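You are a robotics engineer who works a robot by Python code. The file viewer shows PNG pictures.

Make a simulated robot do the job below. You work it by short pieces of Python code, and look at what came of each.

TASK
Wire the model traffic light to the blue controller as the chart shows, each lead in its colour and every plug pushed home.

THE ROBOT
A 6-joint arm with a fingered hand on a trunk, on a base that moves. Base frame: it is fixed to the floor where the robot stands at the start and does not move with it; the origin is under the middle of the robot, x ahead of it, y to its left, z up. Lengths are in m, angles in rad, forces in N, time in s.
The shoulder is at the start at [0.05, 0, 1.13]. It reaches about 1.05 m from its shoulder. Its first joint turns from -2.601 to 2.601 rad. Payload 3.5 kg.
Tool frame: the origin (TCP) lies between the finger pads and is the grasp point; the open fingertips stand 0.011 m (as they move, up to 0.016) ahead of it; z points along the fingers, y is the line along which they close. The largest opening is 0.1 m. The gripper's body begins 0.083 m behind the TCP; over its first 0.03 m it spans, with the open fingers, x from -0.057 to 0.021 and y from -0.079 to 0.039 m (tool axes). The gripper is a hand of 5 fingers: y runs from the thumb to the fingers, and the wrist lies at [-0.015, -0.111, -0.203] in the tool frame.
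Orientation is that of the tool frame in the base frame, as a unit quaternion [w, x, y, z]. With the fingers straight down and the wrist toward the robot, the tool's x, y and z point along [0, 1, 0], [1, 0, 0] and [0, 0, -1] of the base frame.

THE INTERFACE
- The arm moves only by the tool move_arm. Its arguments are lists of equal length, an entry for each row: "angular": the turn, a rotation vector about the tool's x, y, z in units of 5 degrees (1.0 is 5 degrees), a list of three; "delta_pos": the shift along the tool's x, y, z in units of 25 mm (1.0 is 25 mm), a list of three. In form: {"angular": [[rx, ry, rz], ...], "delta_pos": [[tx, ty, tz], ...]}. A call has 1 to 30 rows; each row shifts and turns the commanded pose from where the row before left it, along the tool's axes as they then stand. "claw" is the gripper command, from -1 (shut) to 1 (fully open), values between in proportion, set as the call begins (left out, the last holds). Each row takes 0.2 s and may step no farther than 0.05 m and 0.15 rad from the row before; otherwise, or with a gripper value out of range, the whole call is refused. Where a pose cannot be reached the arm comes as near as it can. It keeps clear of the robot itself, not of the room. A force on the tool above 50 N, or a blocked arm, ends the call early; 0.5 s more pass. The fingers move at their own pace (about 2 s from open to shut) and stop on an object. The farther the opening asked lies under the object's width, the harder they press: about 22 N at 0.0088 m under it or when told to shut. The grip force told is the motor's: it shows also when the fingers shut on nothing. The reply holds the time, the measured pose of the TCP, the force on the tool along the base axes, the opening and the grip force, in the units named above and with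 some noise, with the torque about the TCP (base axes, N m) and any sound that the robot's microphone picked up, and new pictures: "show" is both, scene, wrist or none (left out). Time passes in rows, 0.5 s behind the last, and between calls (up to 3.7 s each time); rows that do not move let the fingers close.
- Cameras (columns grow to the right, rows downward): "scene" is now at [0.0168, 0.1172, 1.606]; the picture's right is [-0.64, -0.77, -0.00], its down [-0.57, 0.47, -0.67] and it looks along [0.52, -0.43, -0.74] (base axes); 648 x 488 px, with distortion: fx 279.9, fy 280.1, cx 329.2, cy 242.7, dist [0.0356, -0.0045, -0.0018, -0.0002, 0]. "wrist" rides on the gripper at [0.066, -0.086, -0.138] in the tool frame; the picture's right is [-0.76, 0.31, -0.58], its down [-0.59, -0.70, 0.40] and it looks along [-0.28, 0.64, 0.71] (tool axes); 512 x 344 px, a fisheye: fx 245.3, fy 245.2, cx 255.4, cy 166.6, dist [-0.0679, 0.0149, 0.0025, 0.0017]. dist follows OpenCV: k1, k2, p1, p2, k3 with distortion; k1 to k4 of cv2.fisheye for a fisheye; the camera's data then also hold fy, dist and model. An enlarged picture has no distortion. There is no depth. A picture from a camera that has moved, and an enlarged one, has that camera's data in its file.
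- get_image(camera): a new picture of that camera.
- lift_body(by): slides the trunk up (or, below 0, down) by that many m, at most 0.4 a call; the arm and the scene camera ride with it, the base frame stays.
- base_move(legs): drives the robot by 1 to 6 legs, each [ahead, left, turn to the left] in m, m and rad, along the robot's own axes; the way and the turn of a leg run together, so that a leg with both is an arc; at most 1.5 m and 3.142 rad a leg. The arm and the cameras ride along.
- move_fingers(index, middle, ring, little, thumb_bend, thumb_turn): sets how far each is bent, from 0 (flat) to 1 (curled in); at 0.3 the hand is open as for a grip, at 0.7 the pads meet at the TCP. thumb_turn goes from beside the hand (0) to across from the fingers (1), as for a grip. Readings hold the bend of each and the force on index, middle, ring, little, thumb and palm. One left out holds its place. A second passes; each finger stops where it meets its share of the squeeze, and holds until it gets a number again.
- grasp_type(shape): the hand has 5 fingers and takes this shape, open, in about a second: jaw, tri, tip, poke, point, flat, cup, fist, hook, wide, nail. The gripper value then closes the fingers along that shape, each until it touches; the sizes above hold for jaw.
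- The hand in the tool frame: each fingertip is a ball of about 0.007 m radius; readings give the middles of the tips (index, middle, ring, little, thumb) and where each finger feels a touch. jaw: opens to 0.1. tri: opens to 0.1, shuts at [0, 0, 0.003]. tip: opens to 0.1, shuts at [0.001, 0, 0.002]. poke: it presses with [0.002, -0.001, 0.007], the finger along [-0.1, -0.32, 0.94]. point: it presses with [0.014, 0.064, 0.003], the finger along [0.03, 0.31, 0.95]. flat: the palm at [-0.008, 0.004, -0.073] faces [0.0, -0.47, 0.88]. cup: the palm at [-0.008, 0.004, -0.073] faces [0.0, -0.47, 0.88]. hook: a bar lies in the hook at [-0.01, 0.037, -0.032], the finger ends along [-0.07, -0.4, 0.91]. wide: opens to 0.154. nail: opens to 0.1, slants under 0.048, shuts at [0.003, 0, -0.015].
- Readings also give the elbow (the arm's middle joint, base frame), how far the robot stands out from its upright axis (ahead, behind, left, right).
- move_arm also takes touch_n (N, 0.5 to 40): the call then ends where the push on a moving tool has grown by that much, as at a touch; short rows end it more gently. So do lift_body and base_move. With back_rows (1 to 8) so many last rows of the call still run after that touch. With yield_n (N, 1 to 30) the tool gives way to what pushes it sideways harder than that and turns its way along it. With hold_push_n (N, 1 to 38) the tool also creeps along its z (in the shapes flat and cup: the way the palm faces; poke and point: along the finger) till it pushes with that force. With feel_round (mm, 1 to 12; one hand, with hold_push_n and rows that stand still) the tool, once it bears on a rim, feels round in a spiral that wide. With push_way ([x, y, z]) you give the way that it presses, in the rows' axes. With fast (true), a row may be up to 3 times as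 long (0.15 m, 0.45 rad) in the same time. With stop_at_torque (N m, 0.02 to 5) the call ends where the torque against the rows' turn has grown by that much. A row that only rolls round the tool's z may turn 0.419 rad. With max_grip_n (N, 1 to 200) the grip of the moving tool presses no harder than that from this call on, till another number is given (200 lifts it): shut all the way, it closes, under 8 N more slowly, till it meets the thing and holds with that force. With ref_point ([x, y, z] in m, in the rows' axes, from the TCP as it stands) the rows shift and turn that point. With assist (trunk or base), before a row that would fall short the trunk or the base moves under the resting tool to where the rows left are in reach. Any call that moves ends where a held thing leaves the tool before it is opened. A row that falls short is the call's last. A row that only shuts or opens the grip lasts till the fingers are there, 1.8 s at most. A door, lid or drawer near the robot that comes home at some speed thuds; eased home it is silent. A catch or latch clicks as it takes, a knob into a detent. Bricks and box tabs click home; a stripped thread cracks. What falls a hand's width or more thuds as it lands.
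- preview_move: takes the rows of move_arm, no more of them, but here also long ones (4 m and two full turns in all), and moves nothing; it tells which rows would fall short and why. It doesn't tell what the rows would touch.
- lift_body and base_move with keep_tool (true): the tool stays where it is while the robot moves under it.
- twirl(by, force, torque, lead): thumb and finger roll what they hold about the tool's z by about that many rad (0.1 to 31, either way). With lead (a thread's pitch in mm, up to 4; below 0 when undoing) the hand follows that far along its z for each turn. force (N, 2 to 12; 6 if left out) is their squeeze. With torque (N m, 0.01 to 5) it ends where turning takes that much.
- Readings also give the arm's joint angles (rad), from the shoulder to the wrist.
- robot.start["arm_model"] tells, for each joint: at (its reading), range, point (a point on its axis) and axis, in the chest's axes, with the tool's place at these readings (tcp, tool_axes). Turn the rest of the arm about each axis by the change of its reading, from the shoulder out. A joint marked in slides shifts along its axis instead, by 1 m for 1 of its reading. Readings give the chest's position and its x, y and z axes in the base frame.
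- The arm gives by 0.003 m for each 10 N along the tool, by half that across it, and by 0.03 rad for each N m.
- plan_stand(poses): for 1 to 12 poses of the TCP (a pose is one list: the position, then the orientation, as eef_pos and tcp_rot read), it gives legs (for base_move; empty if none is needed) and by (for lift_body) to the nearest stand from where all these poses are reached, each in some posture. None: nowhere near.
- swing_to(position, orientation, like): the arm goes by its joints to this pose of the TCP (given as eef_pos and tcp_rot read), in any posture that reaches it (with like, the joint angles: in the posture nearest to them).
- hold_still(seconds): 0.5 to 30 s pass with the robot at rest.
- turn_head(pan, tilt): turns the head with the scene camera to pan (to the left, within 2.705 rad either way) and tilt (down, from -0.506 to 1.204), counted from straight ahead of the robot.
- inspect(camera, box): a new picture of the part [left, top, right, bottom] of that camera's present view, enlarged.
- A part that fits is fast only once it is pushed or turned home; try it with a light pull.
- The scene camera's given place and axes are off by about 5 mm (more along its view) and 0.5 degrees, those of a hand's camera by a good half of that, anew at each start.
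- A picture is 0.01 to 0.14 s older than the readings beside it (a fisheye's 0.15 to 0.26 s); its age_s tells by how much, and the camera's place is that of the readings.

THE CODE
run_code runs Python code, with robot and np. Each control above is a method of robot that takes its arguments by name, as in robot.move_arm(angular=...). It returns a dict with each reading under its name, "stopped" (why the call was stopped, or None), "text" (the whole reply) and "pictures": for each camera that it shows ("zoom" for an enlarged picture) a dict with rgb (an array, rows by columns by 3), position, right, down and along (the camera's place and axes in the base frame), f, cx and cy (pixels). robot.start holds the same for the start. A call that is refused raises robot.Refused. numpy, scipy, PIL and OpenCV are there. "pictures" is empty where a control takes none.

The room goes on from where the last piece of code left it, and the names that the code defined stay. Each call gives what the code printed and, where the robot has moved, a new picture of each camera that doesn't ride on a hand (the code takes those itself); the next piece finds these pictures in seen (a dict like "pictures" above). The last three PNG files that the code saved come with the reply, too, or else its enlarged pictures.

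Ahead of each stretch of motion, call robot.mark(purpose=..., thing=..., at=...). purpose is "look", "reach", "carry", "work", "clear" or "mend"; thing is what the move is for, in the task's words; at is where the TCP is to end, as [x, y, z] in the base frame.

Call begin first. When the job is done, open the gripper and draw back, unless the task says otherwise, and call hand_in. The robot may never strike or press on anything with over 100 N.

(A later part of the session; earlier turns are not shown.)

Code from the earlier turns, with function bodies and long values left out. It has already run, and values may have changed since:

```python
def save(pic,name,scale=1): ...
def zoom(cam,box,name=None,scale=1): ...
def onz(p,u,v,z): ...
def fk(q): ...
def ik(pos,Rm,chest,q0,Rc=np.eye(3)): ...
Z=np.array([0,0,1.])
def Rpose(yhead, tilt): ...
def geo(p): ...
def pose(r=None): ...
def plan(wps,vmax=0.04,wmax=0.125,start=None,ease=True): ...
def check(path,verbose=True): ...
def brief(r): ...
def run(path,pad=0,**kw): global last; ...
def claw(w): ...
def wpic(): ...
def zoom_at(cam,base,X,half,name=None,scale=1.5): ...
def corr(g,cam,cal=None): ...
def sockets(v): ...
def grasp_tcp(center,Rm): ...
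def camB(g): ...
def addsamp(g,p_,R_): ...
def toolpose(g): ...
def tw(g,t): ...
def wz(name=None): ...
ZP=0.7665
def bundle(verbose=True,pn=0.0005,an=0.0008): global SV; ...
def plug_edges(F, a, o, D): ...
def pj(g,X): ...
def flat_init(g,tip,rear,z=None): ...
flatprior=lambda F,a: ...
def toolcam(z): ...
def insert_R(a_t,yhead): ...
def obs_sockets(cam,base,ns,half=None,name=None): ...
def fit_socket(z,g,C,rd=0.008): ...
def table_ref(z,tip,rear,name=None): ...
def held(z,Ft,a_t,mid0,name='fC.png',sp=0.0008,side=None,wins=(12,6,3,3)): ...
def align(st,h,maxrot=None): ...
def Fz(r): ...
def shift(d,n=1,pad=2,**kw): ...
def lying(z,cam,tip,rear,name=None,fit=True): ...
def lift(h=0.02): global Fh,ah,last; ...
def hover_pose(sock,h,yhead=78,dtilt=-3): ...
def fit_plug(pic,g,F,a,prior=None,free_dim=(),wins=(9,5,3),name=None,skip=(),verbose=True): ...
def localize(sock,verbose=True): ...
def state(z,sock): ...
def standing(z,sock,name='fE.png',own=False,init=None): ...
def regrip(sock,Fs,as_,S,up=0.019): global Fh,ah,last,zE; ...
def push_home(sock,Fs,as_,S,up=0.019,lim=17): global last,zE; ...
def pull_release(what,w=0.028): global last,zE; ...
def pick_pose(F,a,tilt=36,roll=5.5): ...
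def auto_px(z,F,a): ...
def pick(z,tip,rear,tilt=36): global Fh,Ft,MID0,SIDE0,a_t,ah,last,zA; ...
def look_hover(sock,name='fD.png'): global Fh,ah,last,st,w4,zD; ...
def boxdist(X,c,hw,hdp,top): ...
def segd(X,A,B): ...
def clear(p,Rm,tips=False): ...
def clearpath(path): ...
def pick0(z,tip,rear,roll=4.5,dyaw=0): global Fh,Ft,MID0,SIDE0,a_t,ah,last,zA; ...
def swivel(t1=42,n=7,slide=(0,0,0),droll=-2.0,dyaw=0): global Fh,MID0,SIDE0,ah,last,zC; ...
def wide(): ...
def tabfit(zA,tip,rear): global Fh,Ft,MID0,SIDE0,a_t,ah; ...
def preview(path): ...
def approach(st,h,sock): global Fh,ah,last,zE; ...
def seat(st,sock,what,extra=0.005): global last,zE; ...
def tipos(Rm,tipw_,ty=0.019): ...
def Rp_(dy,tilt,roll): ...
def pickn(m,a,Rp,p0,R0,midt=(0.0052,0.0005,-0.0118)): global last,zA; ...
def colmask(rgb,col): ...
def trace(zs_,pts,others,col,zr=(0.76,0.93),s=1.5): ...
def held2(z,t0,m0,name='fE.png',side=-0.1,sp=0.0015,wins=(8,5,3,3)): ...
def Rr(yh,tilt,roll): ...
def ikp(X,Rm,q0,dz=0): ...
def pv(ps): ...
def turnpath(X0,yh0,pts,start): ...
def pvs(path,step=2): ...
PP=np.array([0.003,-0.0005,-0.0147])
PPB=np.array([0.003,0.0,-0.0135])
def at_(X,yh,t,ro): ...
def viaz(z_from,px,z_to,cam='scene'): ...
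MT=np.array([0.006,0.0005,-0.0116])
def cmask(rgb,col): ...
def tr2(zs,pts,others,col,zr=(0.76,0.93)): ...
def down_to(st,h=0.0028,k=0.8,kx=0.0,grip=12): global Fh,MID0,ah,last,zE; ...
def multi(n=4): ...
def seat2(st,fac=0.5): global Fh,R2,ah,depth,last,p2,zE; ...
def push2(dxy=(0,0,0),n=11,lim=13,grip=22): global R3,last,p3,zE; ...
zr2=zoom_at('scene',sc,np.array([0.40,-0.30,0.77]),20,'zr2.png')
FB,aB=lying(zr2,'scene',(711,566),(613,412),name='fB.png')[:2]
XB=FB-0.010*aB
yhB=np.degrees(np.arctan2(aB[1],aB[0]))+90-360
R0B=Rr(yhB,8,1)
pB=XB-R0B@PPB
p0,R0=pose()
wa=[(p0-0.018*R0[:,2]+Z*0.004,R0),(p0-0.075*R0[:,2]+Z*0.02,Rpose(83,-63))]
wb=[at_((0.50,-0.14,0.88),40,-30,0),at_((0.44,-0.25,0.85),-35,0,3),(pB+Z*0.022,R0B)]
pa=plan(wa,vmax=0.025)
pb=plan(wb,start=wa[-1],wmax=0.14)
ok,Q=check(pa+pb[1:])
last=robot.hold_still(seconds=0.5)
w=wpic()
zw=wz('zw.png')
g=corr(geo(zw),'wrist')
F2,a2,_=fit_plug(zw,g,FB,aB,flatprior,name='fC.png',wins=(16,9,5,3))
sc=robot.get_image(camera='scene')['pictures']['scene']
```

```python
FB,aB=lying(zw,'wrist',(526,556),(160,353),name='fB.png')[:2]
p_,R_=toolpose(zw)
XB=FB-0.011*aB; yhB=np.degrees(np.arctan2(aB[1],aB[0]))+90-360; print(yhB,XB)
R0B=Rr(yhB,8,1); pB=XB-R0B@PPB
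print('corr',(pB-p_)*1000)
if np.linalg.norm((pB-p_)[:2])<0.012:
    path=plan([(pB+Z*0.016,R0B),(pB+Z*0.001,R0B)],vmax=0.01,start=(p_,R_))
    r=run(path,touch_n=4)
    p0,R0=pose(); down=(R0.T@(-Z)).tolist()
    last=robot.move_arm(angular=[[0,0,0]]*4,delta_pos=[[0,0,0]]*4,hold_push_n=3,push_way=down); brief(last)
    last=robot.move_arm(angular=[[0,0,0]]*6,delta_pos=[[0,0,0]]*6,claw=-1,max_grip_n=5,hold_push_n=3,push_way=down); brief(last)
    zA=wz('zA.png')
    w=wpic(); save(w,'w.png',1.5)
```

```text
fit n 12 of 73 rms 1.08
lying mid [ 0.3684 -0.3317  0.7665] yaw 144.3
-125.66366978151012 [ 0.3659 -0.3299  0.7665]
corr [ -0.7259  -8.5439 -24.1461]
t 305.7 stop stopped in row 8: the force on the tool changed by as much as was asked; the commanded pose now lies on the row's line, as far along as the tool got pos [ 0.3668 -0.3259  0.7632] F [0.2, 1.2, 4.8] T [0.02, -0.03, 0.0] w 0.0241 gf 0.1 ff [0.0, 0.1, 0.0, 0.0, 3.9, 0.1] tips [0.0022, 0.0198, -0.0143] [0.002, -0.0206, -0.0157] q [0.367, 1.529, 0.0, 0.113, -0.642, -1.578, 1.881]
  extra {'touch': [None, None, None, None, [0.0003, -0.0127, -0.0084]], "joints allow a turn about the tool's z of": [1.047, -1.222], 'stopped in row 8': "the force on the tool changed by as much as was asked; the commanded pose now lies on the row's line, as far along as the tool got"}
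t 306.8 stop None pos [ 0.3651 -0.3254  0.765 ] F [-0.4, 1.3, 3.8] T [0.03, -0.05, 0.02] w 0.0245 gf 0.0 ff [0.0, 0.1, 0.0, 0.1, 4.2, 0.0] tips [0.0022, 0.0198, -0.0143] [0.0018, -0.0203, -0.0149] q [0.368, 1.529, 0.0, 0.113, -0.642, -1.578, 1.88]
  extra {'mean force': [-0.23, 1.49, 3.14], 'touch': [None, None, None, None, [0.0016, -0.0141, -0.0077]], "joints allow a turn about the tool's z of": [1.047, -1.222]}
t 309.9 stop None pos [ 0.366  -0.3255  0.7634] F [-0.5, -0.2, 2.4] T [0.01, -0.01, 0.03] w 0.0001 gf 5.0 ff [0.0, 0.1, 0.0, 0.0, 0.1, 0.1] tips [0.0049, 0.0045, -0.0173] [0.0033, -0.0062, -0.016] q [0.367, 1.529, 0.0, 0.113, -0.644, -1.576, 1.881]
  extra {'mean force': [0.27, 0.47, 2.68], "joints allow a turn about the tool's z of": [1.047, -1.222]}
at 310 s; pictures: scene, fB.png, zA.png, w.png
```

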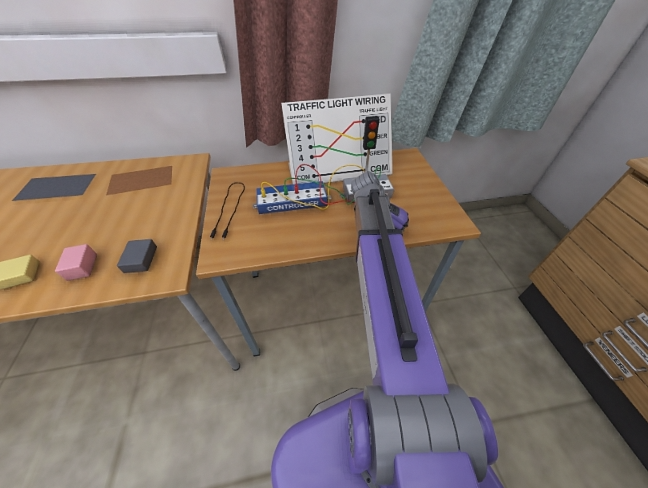

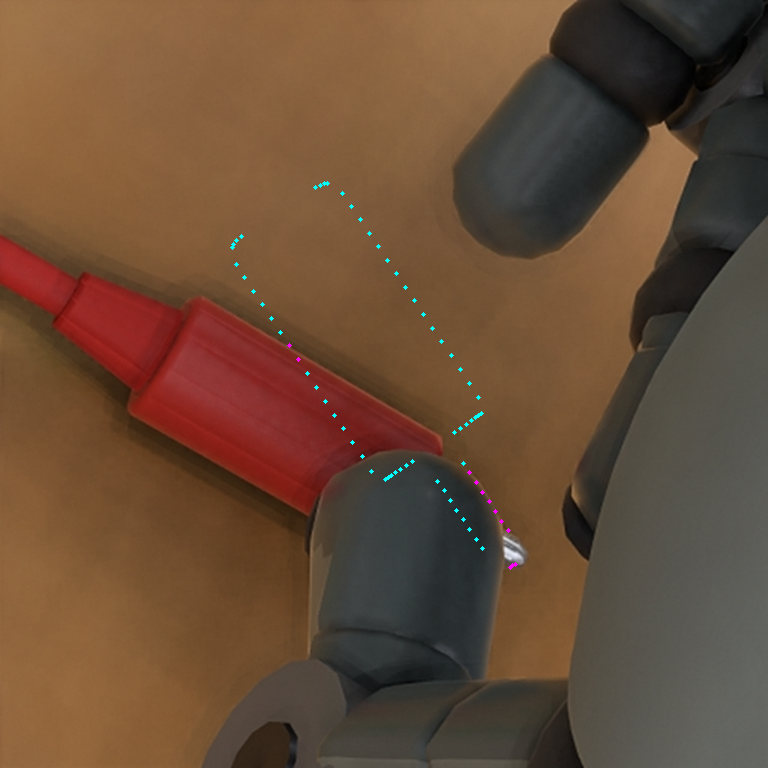

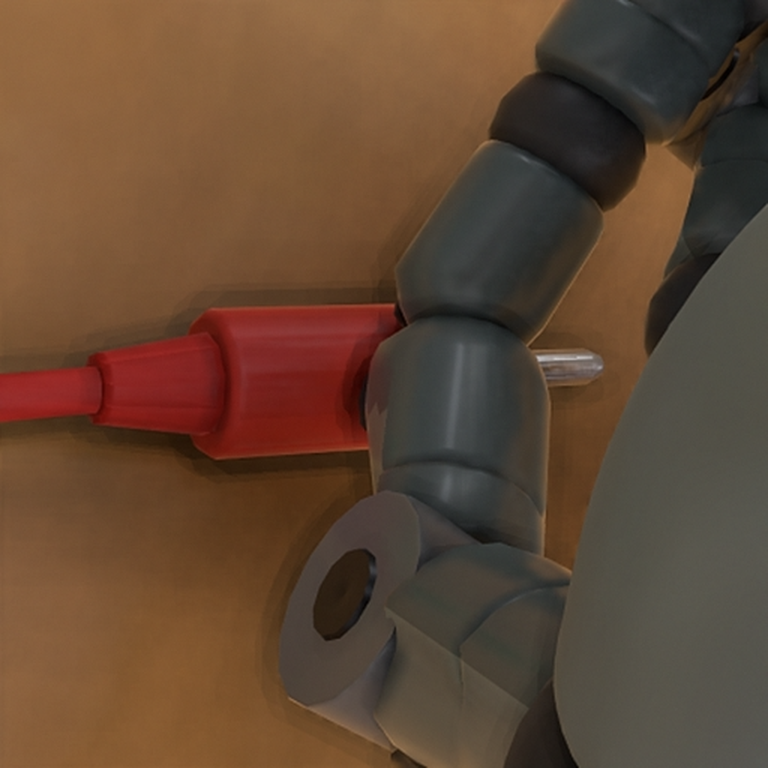

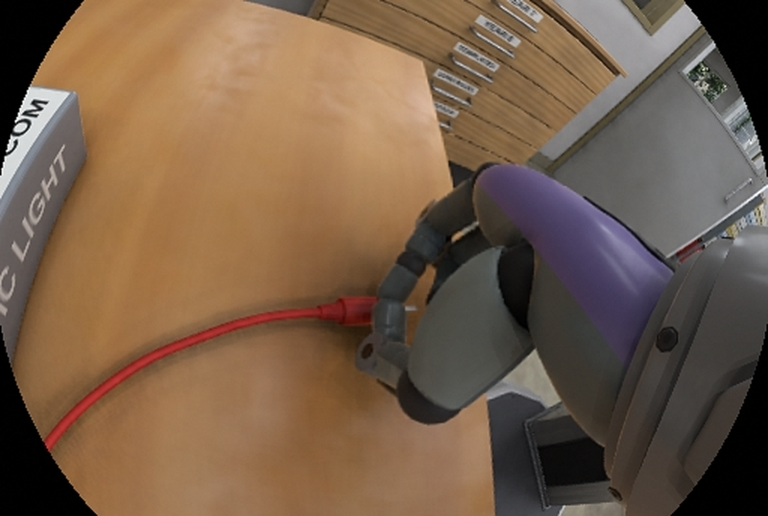

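```python
g=corr(geo(zA),'wrist')
T_=onz(g,603/1.5,366/1.5,ZP); Q_=onz(g,212/1.5,383/1.5,ZP); Bt=onz(g,100/1.5,390/1.5,ZP)
print(T_,Q_,np.linalg.norm(T_-Q_),np.linalg.norm(Q_-Bt))
aB=(T_-Q_)/np.linalg.norm(T_-Q_); FB=0.5*(T_-0.014*aB+Q_+0.028*aB)
print(FB,aB,np.degrees(np.arctan2(aB[1],aB[0])))
g0=corr(geo(zw),'wrist'); T0=onz(g0,526/1.5,556/1.5,ZP); Q0=onz(g0,163/1.5,353/1.5,ZP); print('earlier',T0,Q0)
```

```text
[ 0.3438 -0.3288  0.7665] [ 0.3852 -0.33    0.7665] 0.04150814275437701 0.01022306413138986
[ 0.3575 -0.3292  0.7665] [-0.9996  0.0286  0.    ] 178.36306082328568
earlier [ 0.3444 -0.3169  0.7665] [ 0.386  -0.3201  0.7665]
at 310 s; pictures: none, as the robot has not moved
```

```python
p_,R_=toolpose(zA)
XB=FB-0.011*aB+np.array([0,0.005,0]); R0B=Rr(-93,8,1); pB=XB-R0B@PPB
robot.mark(purpose='mend',thing='second red plug (to turn it round)',at=pB.tolist())
path=[(p_,R_)]+plan([(pB+Z*0.019,R0B)],vmax=0.01,wmax=0.13,start=(p_+Z*0.009,R_))
r=run(path,pad=1,claw=claw(0.026))
last=robot.hold_still(seconds=0.5); brief(last)
zw=wz('zw.png')
```

```text
t 311.7 stop None pos [ 0.3692 -0.3222  0.7721] F [0.5, 0.6, 0.1] T [0.01, 0.0, -0.02] w 0.0263 gf 0.1 ff [0.1, 0.1, 0.1, 0.1, 0.0, 0.0] tips [0.0031, 0.0199, -0.0138] [0.0018, -0.0205, -0.0146] q [0.408, 1.541, 0.0, 0.054, -0.576, -1.234, 1.379]
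  extra {"joints allow a turn about the tool's z of": [1.396, -3.491]}
t 312.2 stop None pos [ 0.3693 -0.3221  0.7721] F [-0.6, 0.4, -0.4] T [0.01, -0.01, 0.01] w 0.0263 gf 0.1 ff [0.0, 0.1, 0.0, 0.0, 0.1, 0.1] tips [0.0031, 0.0199, -0.0138] [0.0018, -0.0205, -0.0146] q [0.408, 1.541, 0.0, 0.054, -0.576, -1.232, 1.381]
  extra {'mean force': [0.09, -0.13, 0.0]}
at 312 s; pictures: scene, zw.png
```

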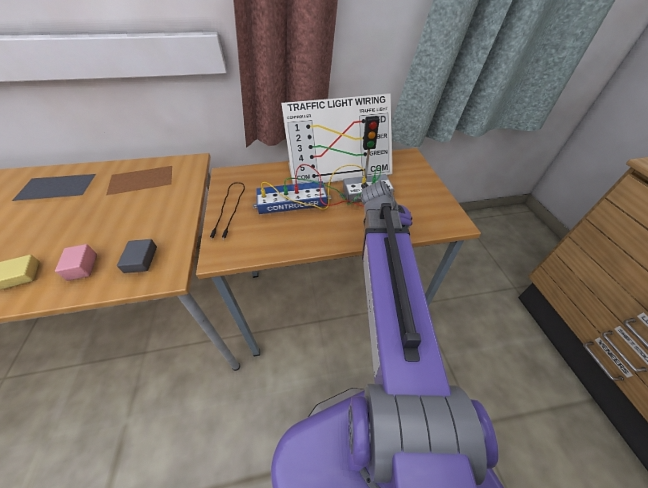

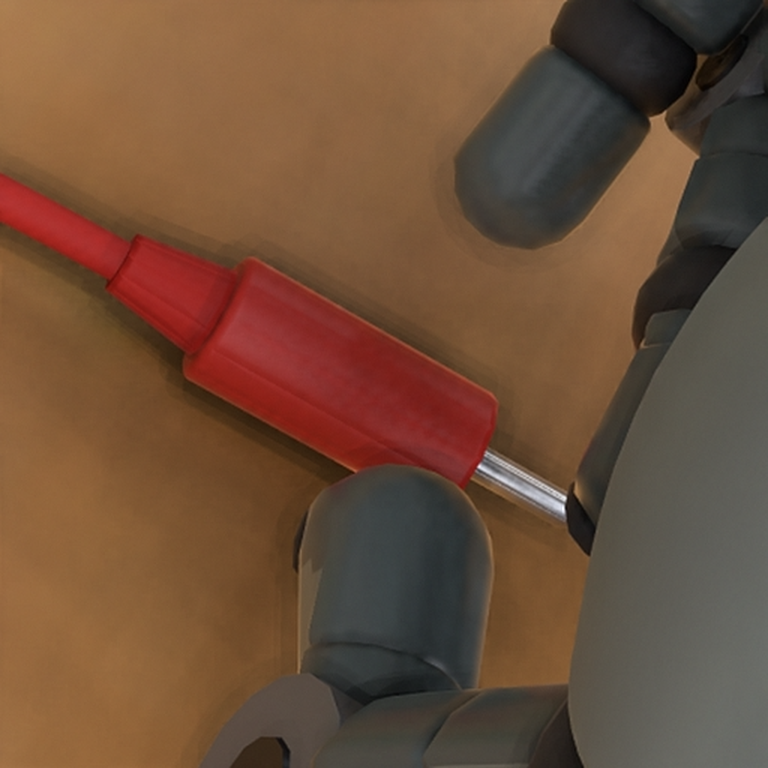

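```python
g=corr(geo(zw),'wrist')
Fr=onz(g,472/1.5,458/1.5,ZP); Q_=onz(g,217/1.5,317/1.5,ZP)
aB=(Fr-Q_)/np.linalg.norm(Fr-Q_); FB=0.5*(Fr+Q_+0.028*aB); print(FB,aB,np.linalg.norm(Fr-Q_))
p_,R_=toolpose(zw)
XB=FB-0.011*aB; yhB=np.degrees(np.arctan2(aB[1],aB[0]))%360+90-360; print(yhB,XB)
R0B=Rr(yhB,8,1); pB=XB-R0B@PPB
print('corr',(pB-p_)*1000)
if np.linalg.norm((pB-p_)[:2])<0.007 and abs(yhB+93)<8:
    path=plan([(pB+Z*0.013,R0B),(pB+Z*0.001,R0B)],vmax=0.01,start=(p_,R_))
    r=run(path,touch_n=3)
    if not r['stopped']:
        p0,R0=pose(); down=(R0.T@(-Z)).tolist()
        last=robot.move_arm(angular=[[0,0,0]]*4,delta_pos=[[0,0,0]]*4,hold_push_n=3,push_way=down); brief(last)
        last=robot.move_arm(angular=[[0,0,0]]*6,delta_pos=[[0,0,0]]*6,claw=-1,max_grip_n=5,hold_push_n=3,push_way=down); brief(last)
    zA=wz('zA.png')
```

```text
[ 0.3577 -0.3255  0.7665] [-0.9995  0.0314  0.    ] 0.02871766887571958
-91.79982237541174 [ 0.3687 -0.3258  0.7665]
corr [ -0.8495  -1.3044 -19.0272]
t 313.4 stop None pos [ 0.3681 -0.3238  0.7546] F [0.0, 0.3, -0.4] T [0.01, -0.06, 0.0] w 0.0263 gf 0.0 ff [0.0, 0.0, 0.0, 0.1, 0.1, 0.1] tips [0.0031, 0.0199, -0.0138] [0.0018, -0.0205, -0.0146] q [0.415, 1.508, 0.0, 0.052, -0.574, -1.185, 1.367]
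  extra {"joints allow a turn about the tool's z of": [1.571, -3.665]}
t 314.3 stop None pos [ 0.3665 -0.323   0.7545] F [0.6, -1.0, 4.0] T [-0.09, -0.01, 0.0] w 0.0264 gf 0.0 ff [3.9, 0.0, 0.0, 0.0, 0.0, 0.1] tips [0.0031, 0.0199, -0.0138] [0.0018, -0.0205, -0.0146] q [0.414, 1.504, 0.0, 0.052, -0.576, -1.183, 1.37]
  extra {'mean force': [0.17, -0.35, 1.29], 'touch': [[0.0021, 0.019, -0.0068], None, None, None, None], "joints allow a turn about the tool's z of": [1.571, -3.665]}
t 316.5 stop None pos [ 0.3669 -0.3235  0.7523] F [0.3, 1.6, 4.0] T [0.03, -0.04, 0.02] w 0.0069 gf 5.2 ff [7.8, 0.0, 0.0, 0.1, 9.1, 0.0] tips [0.0036, 0.009, -0.0143] [0.0022, -0.0116, -0.0146] q [0.415, 1.503, 0.0, 0.052, -0.576, -1.182, 1.37]
  extra {'mean force': [-0.04, 0.37, 2.22], 'touch': [[0.0045, 0.0062, -0.0147], None, None, None, [0.0032, -0.0072, -0.0149]], "joints allow a turn about the tool's z of": [1.571, -3.665]}
at 316 s; pictures: scene, zA.png
```

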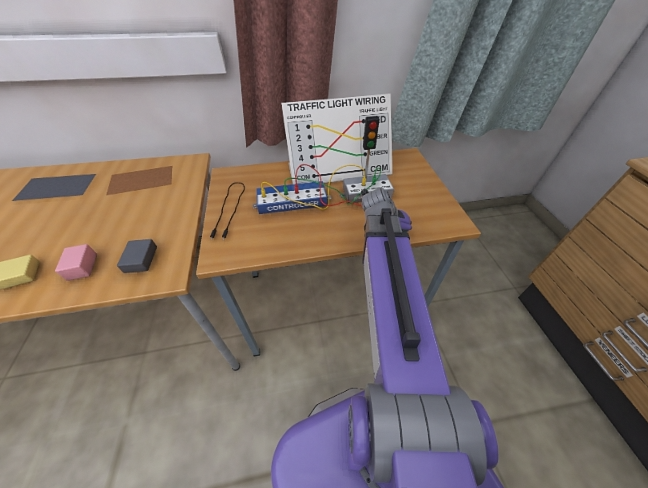

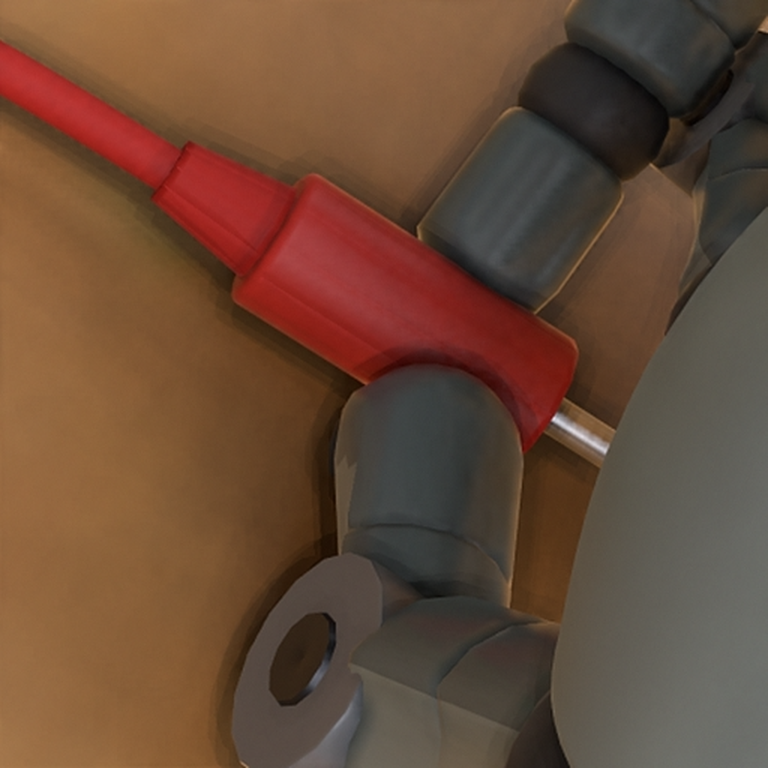

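```python
p_,R_=toolpose(zA)
X0=p_+R_@PP; z0=X0[2]; print(X0)
pts=[(X0[0]-0.002,X0[1]+0.004,z0+0.007,-94,8,1),(0.362,-0.25,z0+0.008,-125,8,6),(0.395,-0.16,z0+0.008,-150,11,9),(0.465,-0.07,z0+0.0055,-160,12,9)]
wps=[at_(q[:3],*q[3:]) for q in pts]
pt=plan(wps,vmax=0.03,wmax=0.125,start=(p_,R_))
ok,Q=check(pt); print(Q[-1].round(2)); clearpath(pt[2:]); pvs(pt)
if ok:
    robot.mark(purpose='carry',thing='second red plug, turned round on the table',at=pt[-1][0].tolist())
    r=run(pt,max_grip_n=11)
    last=robot.hold_still(seconds=0.5); brief(last)
    w=wpic(); save(w,'w.png',1.5)
    sc=robot.get_image(camera='scene')['pictures']['scene']
    z3=zoom_at('scene',sc,np.array([0.52,-0.20,0.79]),55,'z3.png')
```

```text
[ 0.3681 -0.3258  0.7672]
Traceback (most recent call last):
  File "code12", line 34, in check
    q=ik(p,Rm,ch,q,Rc);Q.append(q)
  File "code6", line 23, in ik
    s=least_squares(f,np.array(q0)[idx],method='lm');q=np.zeros(7);q[idx]=s.x
  File "code6", line 21, in f
    q=np.zeros(7);q[idx]=v;T=fk(q)
                             ~~^^^
  File "code6", line 15, in fk
    return T@T0
           ~^~~
ValueError: matmul: Input operand 1 has a mismatch in its core dimension 0, with gufunc signature (n?,k),(k,m?)->(n?,m?) (size 3 is different from 4)
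at 316 s; pictures: none, as the robot has not moved
```

```python
import dis, builtins, types
am=robot.start['arm_model']
T0=np.eye(4); T0[:3,:3]=np.array(am['tool_axes']).T; T0[:3,3]=am['tcp']
U_,_,Vt_=np.linalg.svd(T0[:3,:3]); T0[:3,:3]=U_@Vt_
p0,R0=pose()
print(ik(p0,R0,np.array(last['chest position']),np.array(last['joint angles']),np.array(last['chest axes']).T),last['joint angles'])
def gl(co):
    s={i.argval for i in dis.get_instructions(co) if i.opname=='LOAD_GLOBAL'}
    for c in co.co_consts:
        if isinstance(c,types.CodeType): s|=gl(c)
    return s
use={}
for k_,v_ in list(globals().items()):
    if isinstance(v_,types.FunctionType) and v_.__code__.co_filename.startswith('code'):
        for n_ in gl(v_.__code__):
            if n_ in globals() and not callable(globals()[n_]) and not isinstance(globals()[n_],types.ModuleType): use.setdefault(n_,[]).append(k_)
for n_,v_ in use.items(): print(n_,v_[:6],str(globals()[n_])[:60].replace('\n',' '))
```

```text
[ 0.4193  1.5025  0.      0.0511 -0.5708 -1.1786  1.3649] [0.415, 1.503, 0.0, 0.052, -0.576, -1.182, 1.37]
robot ['zoom', 'brief', 'run', 'wpic', 'pick', 'look_hover'] <__main__.Robot object at 0x7f0ca9db4980>
at ['fk'] [ 1.5039  1.6546  0.      0.0824  0.6444 -1.5977 -1.4669]
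T0 ['fk'] [[-0.      1.     -0.0005  0.199 ]  [ 1.     -0.     -0.0007
axs ['fk'] [[-0.0004 -0.0007 -1.    ]  [-0.9978 -0.0667  0.0005]  [ 0. 
pts_ ['fk'] [[ 0.0504  0.0007 -0.1297]  [ 0.0505  0.0008  0.0003]  [ 0.0
Z ['Rpose', 'insert_R', 'align', 'pick', 'approach', 'swivel'] [0. 0. 1.]
OBS ['addobs', 'addm', 'bundle', 'obs_sockets'] [('scene', {'position': array([0.0168, 0.1172, 1.606 ]), 'ri
last ['pose', 'check', 'approach', 'pull_release', 'swivel', 'down_to'] {'stopped': None, 'text': "t: 316.5\neef_pos: [0.3669, -0.32
rng ['check'] [[-2.5656  2.5656]  [ 0.6632  2.4085]  [ 0.      0.    ]  [ 
CAL ['corr', 'bundle'] {'scene': array([-0.0015,  0.0017,  0.0063,  0.0067, -0.    
names ['sockets', 'bundle', 'localize'] ['C1', 'C2', 'C3', 'C4', 'C5', 'CC', 'TR', 'TA', 'TG', 'TC']
SV ['bundle'] [ 0.6408 -0.0532 -1.7812  0.579  -0.3415 -1.7807  0.8052  0.
ZP ['bundle', 'flat_init', 'flatprior', 'pick', 'pick0', 'tabfit'] 0.7665
KN ['bundle'] {'i2': array([0.5386, 0.1381, 0.8108]), 't2': array([0.4986,
FLAT ['bundle'] ['k1', 'k2', 'y1', 'y2', 'g1', 'g1b', 'g2b']
LM ['bundle', 'obs_sockets', 'hover_pose', 'localize', 'clear', 'trace'] {'k1': array([0.5572, 0.2565, 0.7667]), 'k2': array([0.5414,
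GP ['grasp_tcp'] [-0.0004 -0.0006  0.0032]
SAMP ['addsamp', 'toolpose'] [(array([ 0.0642, -0.0862, -0.1378]), Rotation.from_matrix(a
WBOX ['wz'] [203, 158, 298, 253]
DIM ['fit_plug', 'flat_init'] {'rb': 0.00648, 'rp': 0.00155, 'lp': 0.0139, 'lb': 0.0278, '
SIDE0 ['held'] -0.01701597621612336
Fh ['state', 'align', 'standing', 'hover_pose', 'look_hover', 'approach'] [ 0.0175  0.0022 -0.0009]
ah ['state', 'align', 'standing', 'hover_pose', 'look_hover', 'approach'] [0.923  0.0374 0.383 ]
MIDT ['pick_pose'] [ 0.0048  0.002  -0.0118]
zA ['pick', 'pick0', 'pickn'] {'position': array([ 0.4155, -0.2422,  0.9007]), 'right': ar
Ft ['pick', 'pick0', 'tabfit'] [ 0.0191 -0.0017 -0.0052]
MID0 ['pick', 'look_hover', 'approach', 'pick0', 'swivel', 'tabfit'] [ 0.0073 -0.0018 -0.0103]
a_t ['pick', 'pick0', 'tabfit'] [ 0.8955 -0.017   0.4448]
w4 ['look_hover'] {'position': array([ 0.4968, -0.0894,  0.8103]), 'right': ar
zD ['look_hover'] {'position': array([0.5512, 0.0136, 0.9173]), 'right': array
zE ['approach', 'seat', 'regrip', 'push_home', 'down_to', 'seat2'] {'position': array([ 0.4884, -0.1539,  0.8129]), 'right': ar
USED ['localize', 'clear'] {'C3', 'C1', 'TG', 'C4', 'TA'}
PINCH ['regrip'] [ 0.0035 -0.001  -0.0145]
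ROWD ['boxdist'] [-0.2088 -0.978   0.    ]
ROWN ['boxdist', 'trace'] [ 0.978  -0.2088  0.    ]
CB ['clear'] [ 0.6457 -0.0542  0.8052]
HAND ['clear'] [((0.004, 0.019, -0.0145), 0.007), ((0.006, 0.031, -0.025), 
POLE ['clear'] [ 0.6225 -0.351   0.805 ]
TB ['clear'] [ 0.5837 -0.3418  0.8045]
zC ['swivel'] {'position': array([ 0.3798, -0.1788,  1.0375]), 'right': ar
R0 ['pv'] [[ 0.9895 -0.0288  0.1419]  [-0.0311 -0.9994  0.0138]  [ 0.1
p0 ['pv'] [ 0.3669 -0.3235  0.7523]
yaw2 ['Rp_'] 106.52150668981815
PN ['ikp'] [ 0.003   0.     -0.0145]
Rc ['ikp'] [[ 1.     -0.0001  0.0007]  [ 0.0001  1.      0.0004]  [-0.0
ch ['ikp'] [-0.1585  0.0001  0.989 ]
PP ['turnpath', 'at_'] [ 0.003  -0.0005 -0.0147]
R2 ['seat2', 'push2'] [[-0.3664  0.0491  0.9292]  [-0.0084  0.9984 -0.056 ]  [-0.9
p2 ['seat2', 'push2'] [ 0.6473 -0.0739  0.8312]
p3 ['push2'] [ 0.6461 -0.0732  0.821 ]
at 316 s; pictures: none, as the robot has not moved
```

```python
ch=np.array(last['chest position']); Rc=np.array(last['chest axes']).T
ok,Q=check(pt); print(Q[-1].round(2)); clearpath(pt[2:]); pvs(pt)
if ok:
    robot.mark(purpose='carry',thing='second red plug, turned round on the table',at=pt[-1][0].tolist())
    r=run(pt,max_grip_n=11)
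    last=robot.hold_still(seconds=0.5); brief(last)
    w=wpic(); save(w,'w.png',1.5)
    sc=robot.get_image(camera='scene')['pictures']['scene']
    z3=zoom_at('scene',sc,np.array([0.52,-0.20,0.79]),55,'z3.png')
```

```text
rows 14 min [-0.01  1.5   0.    0.05 -0.59 -1.94  1.36] max [ 0.42  1.54  0.    0.2  -0.34 -1.18  2.83] maxstep [0.04 0.01 0.   0.02 0.04 0.09 0.15]
[-0.01  1.54  0.    0.2  -0.34 -1.94  2.83]
clear {'table': (0.0111, 22, 0)}
every row is in reach

t 320.6 stop None pos [ 0.468  -0.0675  0.7568] F [0.4, 0.1, -0.3] T [0.01, -0.02, -0.03] w 0.0053 gf 10.7 ff [9.9, 0.1, 0.1, 0.0, 10.0, 0.0] tips [0.0036, 0.009, -0.0143] [0.0022, -0.0116, -0.0146] q [-0.017, 1.539, 0.0, 0.201, -0.337, -1.948, 2.836]
  extra {'touch': [[0.0032, 0.0066, -0.0146], None, None, None, [0.0014, -0.0068, -0.0131]], "joints allow a turn about the tool's z of": [0.175, -2.269]}
t 321.1 stop None pos [ 0.4679 -0.0676  0.7568] F [-0.5, 0.2, -0.1] T [0.02, 0.01, -0.03] w 0.0053 gf 11.0 ff [9.9, 0.0, 0.1, 0.1, 9.9, 0.0] tips [0.0036, 0.009, -0.0143] [0.0022, -0.0116, -0.0146] q [-0.017, 1.539, 0.0, 0.201, -0.337, -1.948, 2.836]
  extra {'mean force': [0.08, -0.07, -0.16], 'touch': [[0.0033, 0.0059, -0.0142], None, None, None, [0.0025, -0.0075, -0.0127]]}
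at 321 s; pictures: scene, w.png, z3.png
```

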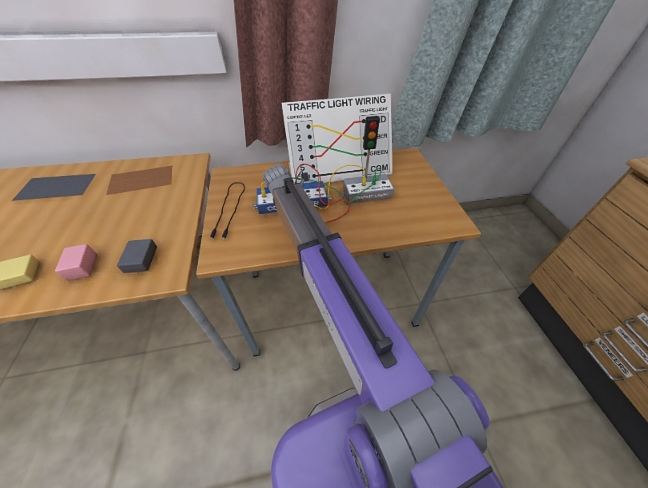

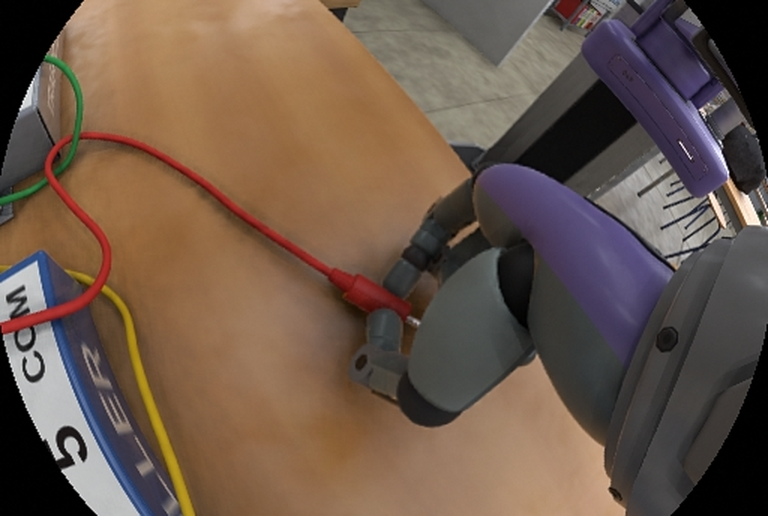

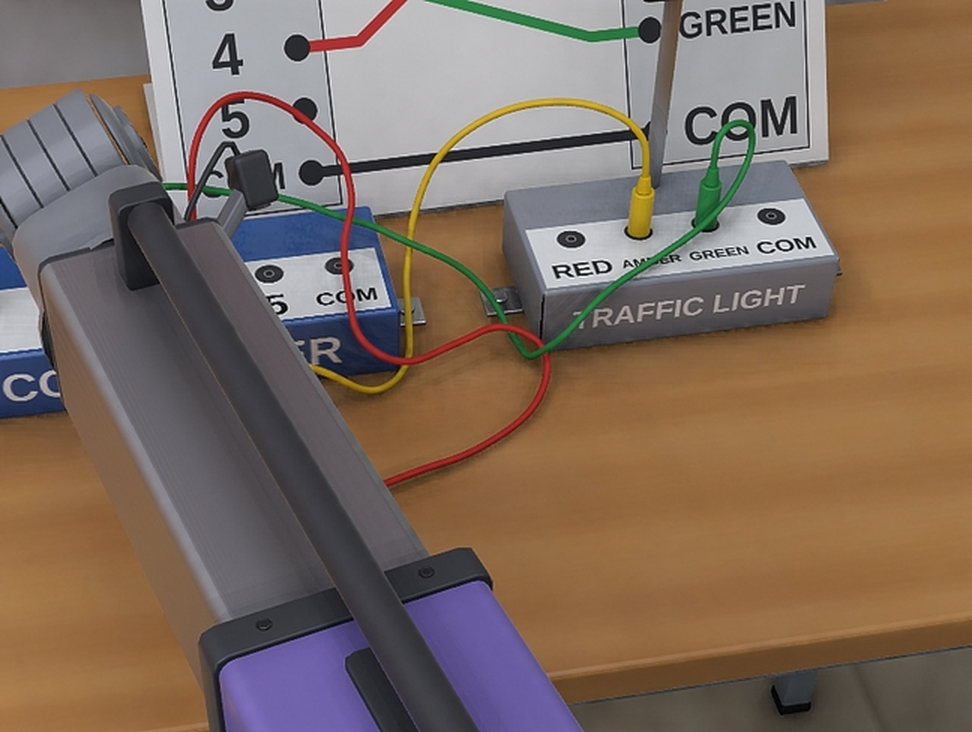

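```python
p0,R0=pose(); X0=p0+R0@PP; print(X0)
robot.mark(purpose='clear',thing='second red plug',at=(p0+Z*0.022).tolist())
last=robot.move_arm(angular=[[0,0,0]],delta_pos=[[0,0,0]],claw=claw(0.021)); brief(last)
zD=wz('zD.png')
p0,R0=pose()
Xm=np.array([X0[0]+0.002,X0[1]-0.006,ZP])
wps=[(p0+Z*0.02,R0),at_(Xm+np.array([0.0,0.003,0.036]),-95,10,5),at_(Xm+np.array([0.006,0,0.036]),-40,18,3),at_(Xm+np.array([0.0,0,0.026]),16,26,1)]
path=plan(wps,vmax=0.03,wmax=0.14)
ok,Q=check(path); clearpath(path[2:]); pvs(path)
robot.mark(purpose='reach',thing='red lead plug for traffic light RED',at=(wps[-1][0]-Z*0.026).tolist())
if ok:
    r=run(path,claw=claw(0.025))
    last=robot.hold_still(seconds=0.5); brief(last)
    zw=wz('zw.png')
    sc=robot.get_image(camera='scene')['pictures']['scene']
    zr=zoom_at('scene',sc,Xm,22,'zr.png')
```

```text
[ 0.4662 -0.0682  0.7717]
t 322.7 stop None pos [ 0.4679 -0.0676  0.7569] F [0.4, 0.3, 0.6] T [0.02, 0.0, 0.0] w 0.0218 gf 0.1 ff [0.1, 0.0, 0.0, 0.0, 0.1, 0.0] tips [0.0035, 0.0179, -0.0135] [0.0031, -0.0185, -0.0153] q [-0.017, 1.539, 0.0, 0.201, -0.337, -1.948, 2.836]
  extra {'mean force': [0.05, 0.19, -0.22], "joints allow a turn about the tool's z of": [0.175, -2.269]}
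rows 25 min [-0.06  1.51  0.    0.03 -0.58 -1.97 -0.61] max [ 0.35  1.58  0.    0.2   0.73 -0.89  2.84] maxstep [0.04 0.02 0.   0.02 0.16 0.1  0.22]
clear {}
every row is in reach

t 328.2 stop None pos [ 0.4671 -0.0708  0.7785] F [0.8, -0.3, -0.1] T [-0.02, -0.01, -0.01] w 0.025 gf 0.1 ff [0.1, 0.0, 0.1, 0.0, 0.0, 0.0] tips [0.0029, 0.0193, -0.0145] [0.0032, -0.0204, -0.0147] q [0.349, 1.513, 0.0, 0.105, 0.73, -1.248, -0.62]
  extra {"joints allow a turn about the tool's z of": [2.269, -0.524]}
t 328.8 stop None pos [ 0.4671 -0.0707  0.7784] F [0.1, 0.2, 0.1] T [0.0, 0.03, -0.01] w 0.025 gf 0.0 ff [0.0, 0.0, 0.0, 0.1, 0.1, 0.1] tips [0.0029, 0.0193, -0.0145] [0.0032, -0.0204, -0.0147] q [0.349, 1.513, 0.0, 0.105, 0.73, -1.248, -0.618]
  extra {'mean force': [-0.08, 0.33, -0.23]}
at 329 s; pictures: scene, zD.png, zw.png, zr.png
```

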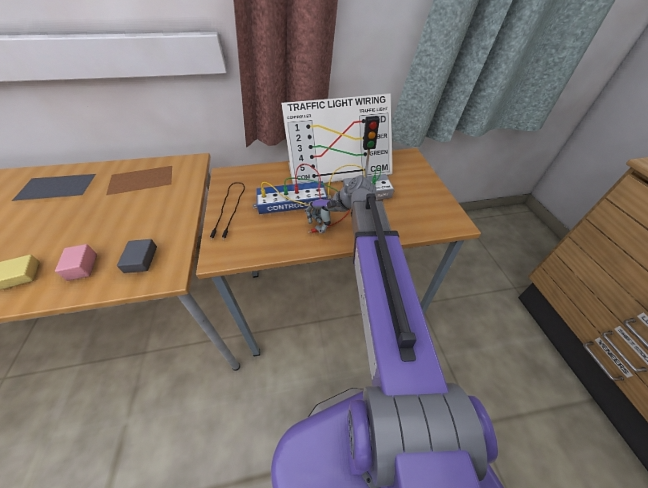

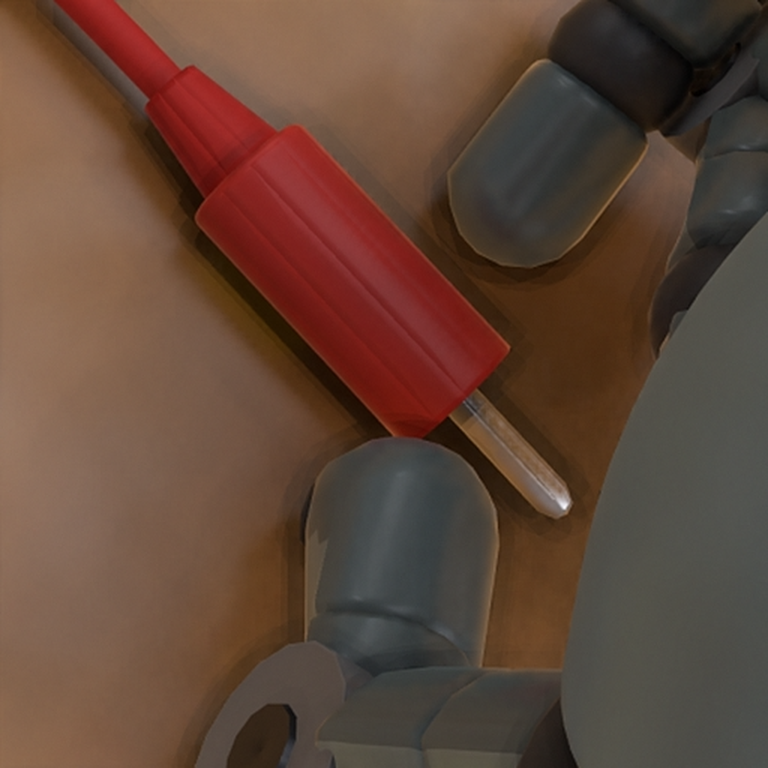

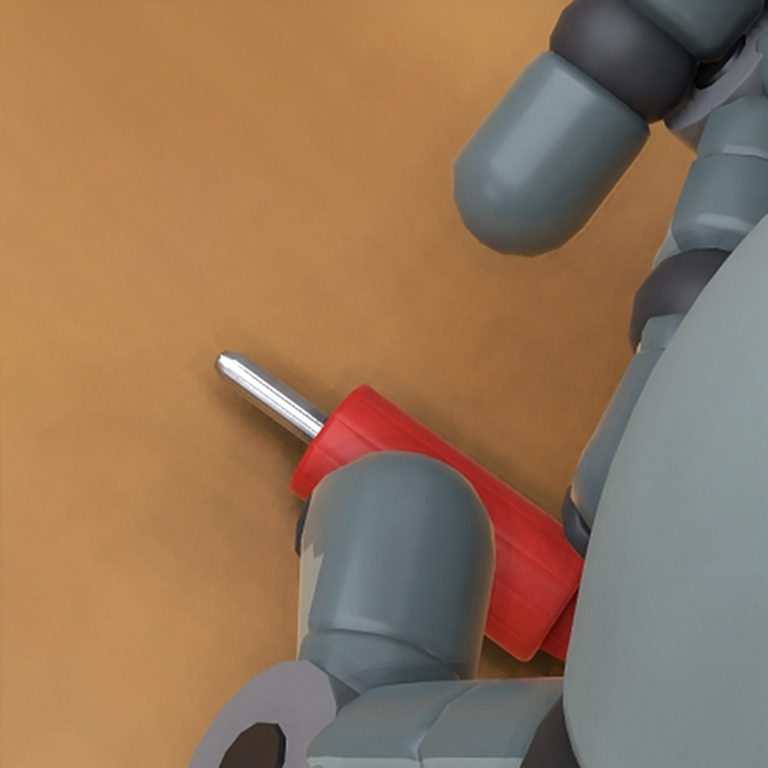

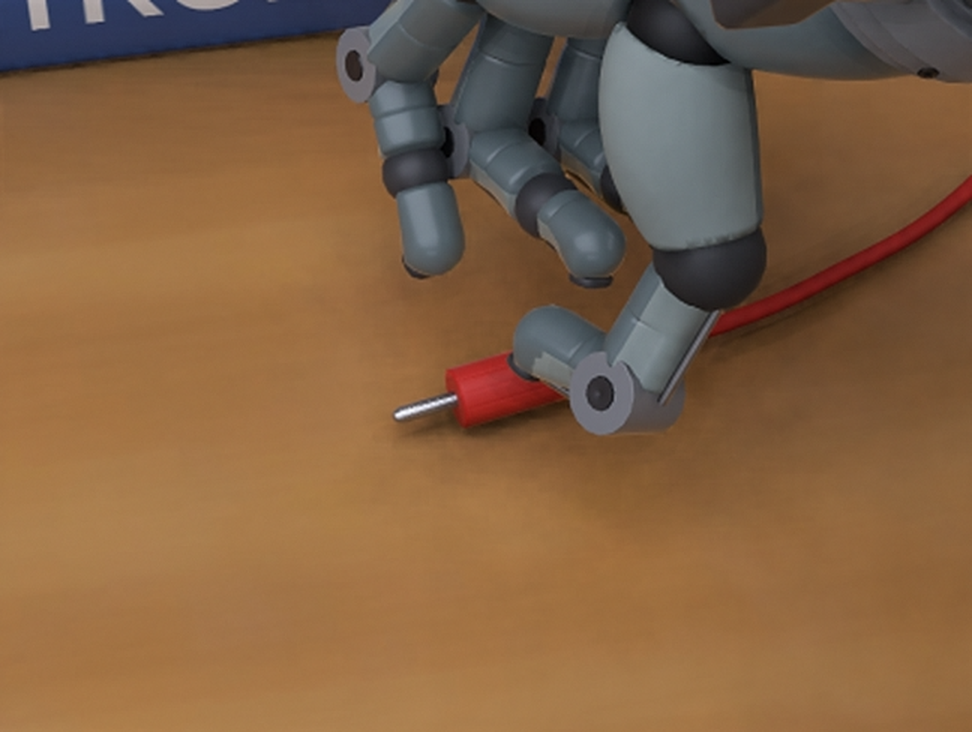

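```python
g=corr(geo(zw),'wrist')
Tp=onz(g,217/1.5,359/1.5,ZP); Qr=onz(g,561/1.5,611/1.5,ZP)
aB=(Tp-Qr)/np.linalg.norm(Tp-Qr); FB=0.5*(Tp-0.014*aB+Qr+0.028*aB); print(FB,aB,np.linalg.norm(Tp-Qr))
F2,a2,_=fit_plug(zw,g,FB,aB,flatprior,name='fC.png',wins=(4,3,2)); print(F2,a2)
```

```text
[ 0.4651 -0.0658  0.7665] [0.0042 1.     0.    ] 0.041452311805201966
fit n 54 of 73 rms 0.96
[ 0.4655 -0.0657  0.7665] [ 0.016   0.9999 -0.0006]
at 329 s; pictures: fC.png
```

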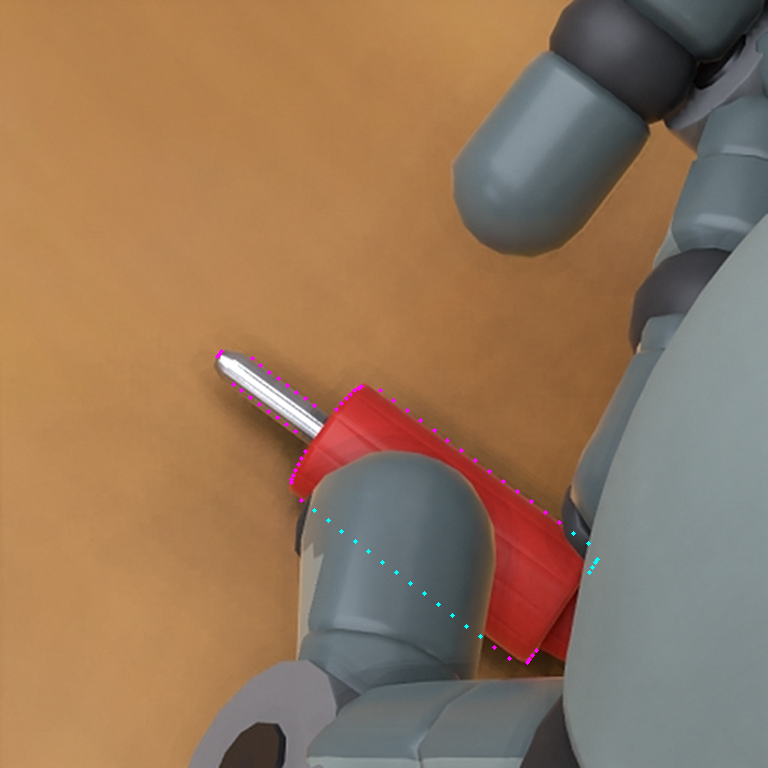

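```python
def pick2(F,a,z,tilt=26,roll=1,mt=None):
    global last,zA
    mt=MT if mt is None else mt
    p_,R_=toolpose(z); m=F-0.014*a
    Rp=Rr(np.degrees(np.arctan2(a[1],a[0]))-90,tilt,roll); pp=m-Rp@mt
    print('corr',(pp-p_)*1000,clear(pp,Rp))
    path=plan([(pp+Z*0.015,Rp),(pp+Z*0.0018,Rp)],vmax=0.009,wmax=0.12,start=(p_,R_))
    ok,Q=check(path); pvs(path,1)
    if not ok: return False
    r=run(path,touch_n=3)
    if r['stopped'] and pose()[0][2]>pp[2]+0.004:
        zA=wz('zA.png'); return False
    p0,R0=pose(); down=(R0.T@(-Z)).tolist()
    last=robot.move_arm(angular=[[0,0,0]]*5,delta_pos=[[0,0,0]]*5,hold_push_n=3,push_way=down); brief(last)
    if max(last['finger forces'])<1.0:
        last=robot.move_arm(angular=[[0,0,0]]*3,delta_pos=[[0,0,0]]*3,hold_push_n=3,push_way=down); brief(last)
    last=robot.move_arm(angular=[[0,0,0]]*6,delta_pos=[[0,0,0]]*6,claw=-1,max_grip_n=5,hold_push_n=3,push_way=down); brief(last)
    zA=wz('zA.png'); return True
FB,aB=F2,a2
print(pick2(FB,aB,zw))
w2=wpic(); save(w2,'w.png',1.5)
```

```text
corr [ -2.4418  -9.5728 -23.9311] {'table': (0.0027, 5)}
rows 6 min [ 0.34  1.47  0.    0.07  0.65 -1.25 -0.62] max [ 0.35  1.51  0.    0.1   0.73 -1.02 -0.38] maxstep [0.01 0.01 0.   0.01 0.03 0.08 0.09]
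every row is in reach

t 330.8 stop None pos [ 0.4637 -0.0785  0.7557] F [-0.1, 0.2, -0.5] T [0.02, 0.0, 0.01] w 0.025 gf 0.0 ff [0.0, 0.1, 0.1, 0.0, 0.1, 0.0] tips [0.0029, 0.0193, -0.0145] [0.0032, -0.0204, -0.0147] q [0.339, 1.471, 0.0, 0.068, 0.651, -1.033, -0.382]
  extra {"joints allow a turn about the tool's z of": [2.269, -1.047]}
t 331.9 stop None pos [ 0.463  -0.0797  0.7544] F [0.6, -0.5, 3.6] T [-0.02, -0.11, 0.01] w 0.0255 gf 0.0 ff [3.7, 0.0, 0.0, 0.1, 0.0, 0.0] tips [0.0024, 0.0193, -0.0152] [0.0032, -0.0204, -0.0147] q [0.339, 1.468, 0.0, 0.068, 0.653, -1.03, -0.387]
  extra {'mean force': [0.35, -0.05, 1.44], 'touch': [[-0.0018, 0.0165, -0.0075], None, None, None, None], "joints allow a turn about the tool's z of": [2.269, -1.047]}
t 334.5 stop None pos [ 0.4635 -0.08    0.7538] F [-1.1, -1.0, 2.5] T [-0.02, 0.01, -0.01] w 0.0067 gf 5.0 ff [6.0, 0.0, 0.0, 0.1, 7.9, 0.0] tips [0.0038, 0.0117, -0.0154] [0.0039, -0.0116, -0.0147] q [0.339, 1.466, 0.0, 0.068, 0.651, -1.03, -0.386]
  extra {'mean force': [-0.99, 0.12, 2.36], 'touch': [[0.0039, 0.0059, -0.0153], None, None, None, [0.0024, -0.0069, -0.0129]], "joints allow a turn about the tool's z of": [2.269, -1.047]}
True
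at 335 s; pictures: scene, zA.png, w.png
```

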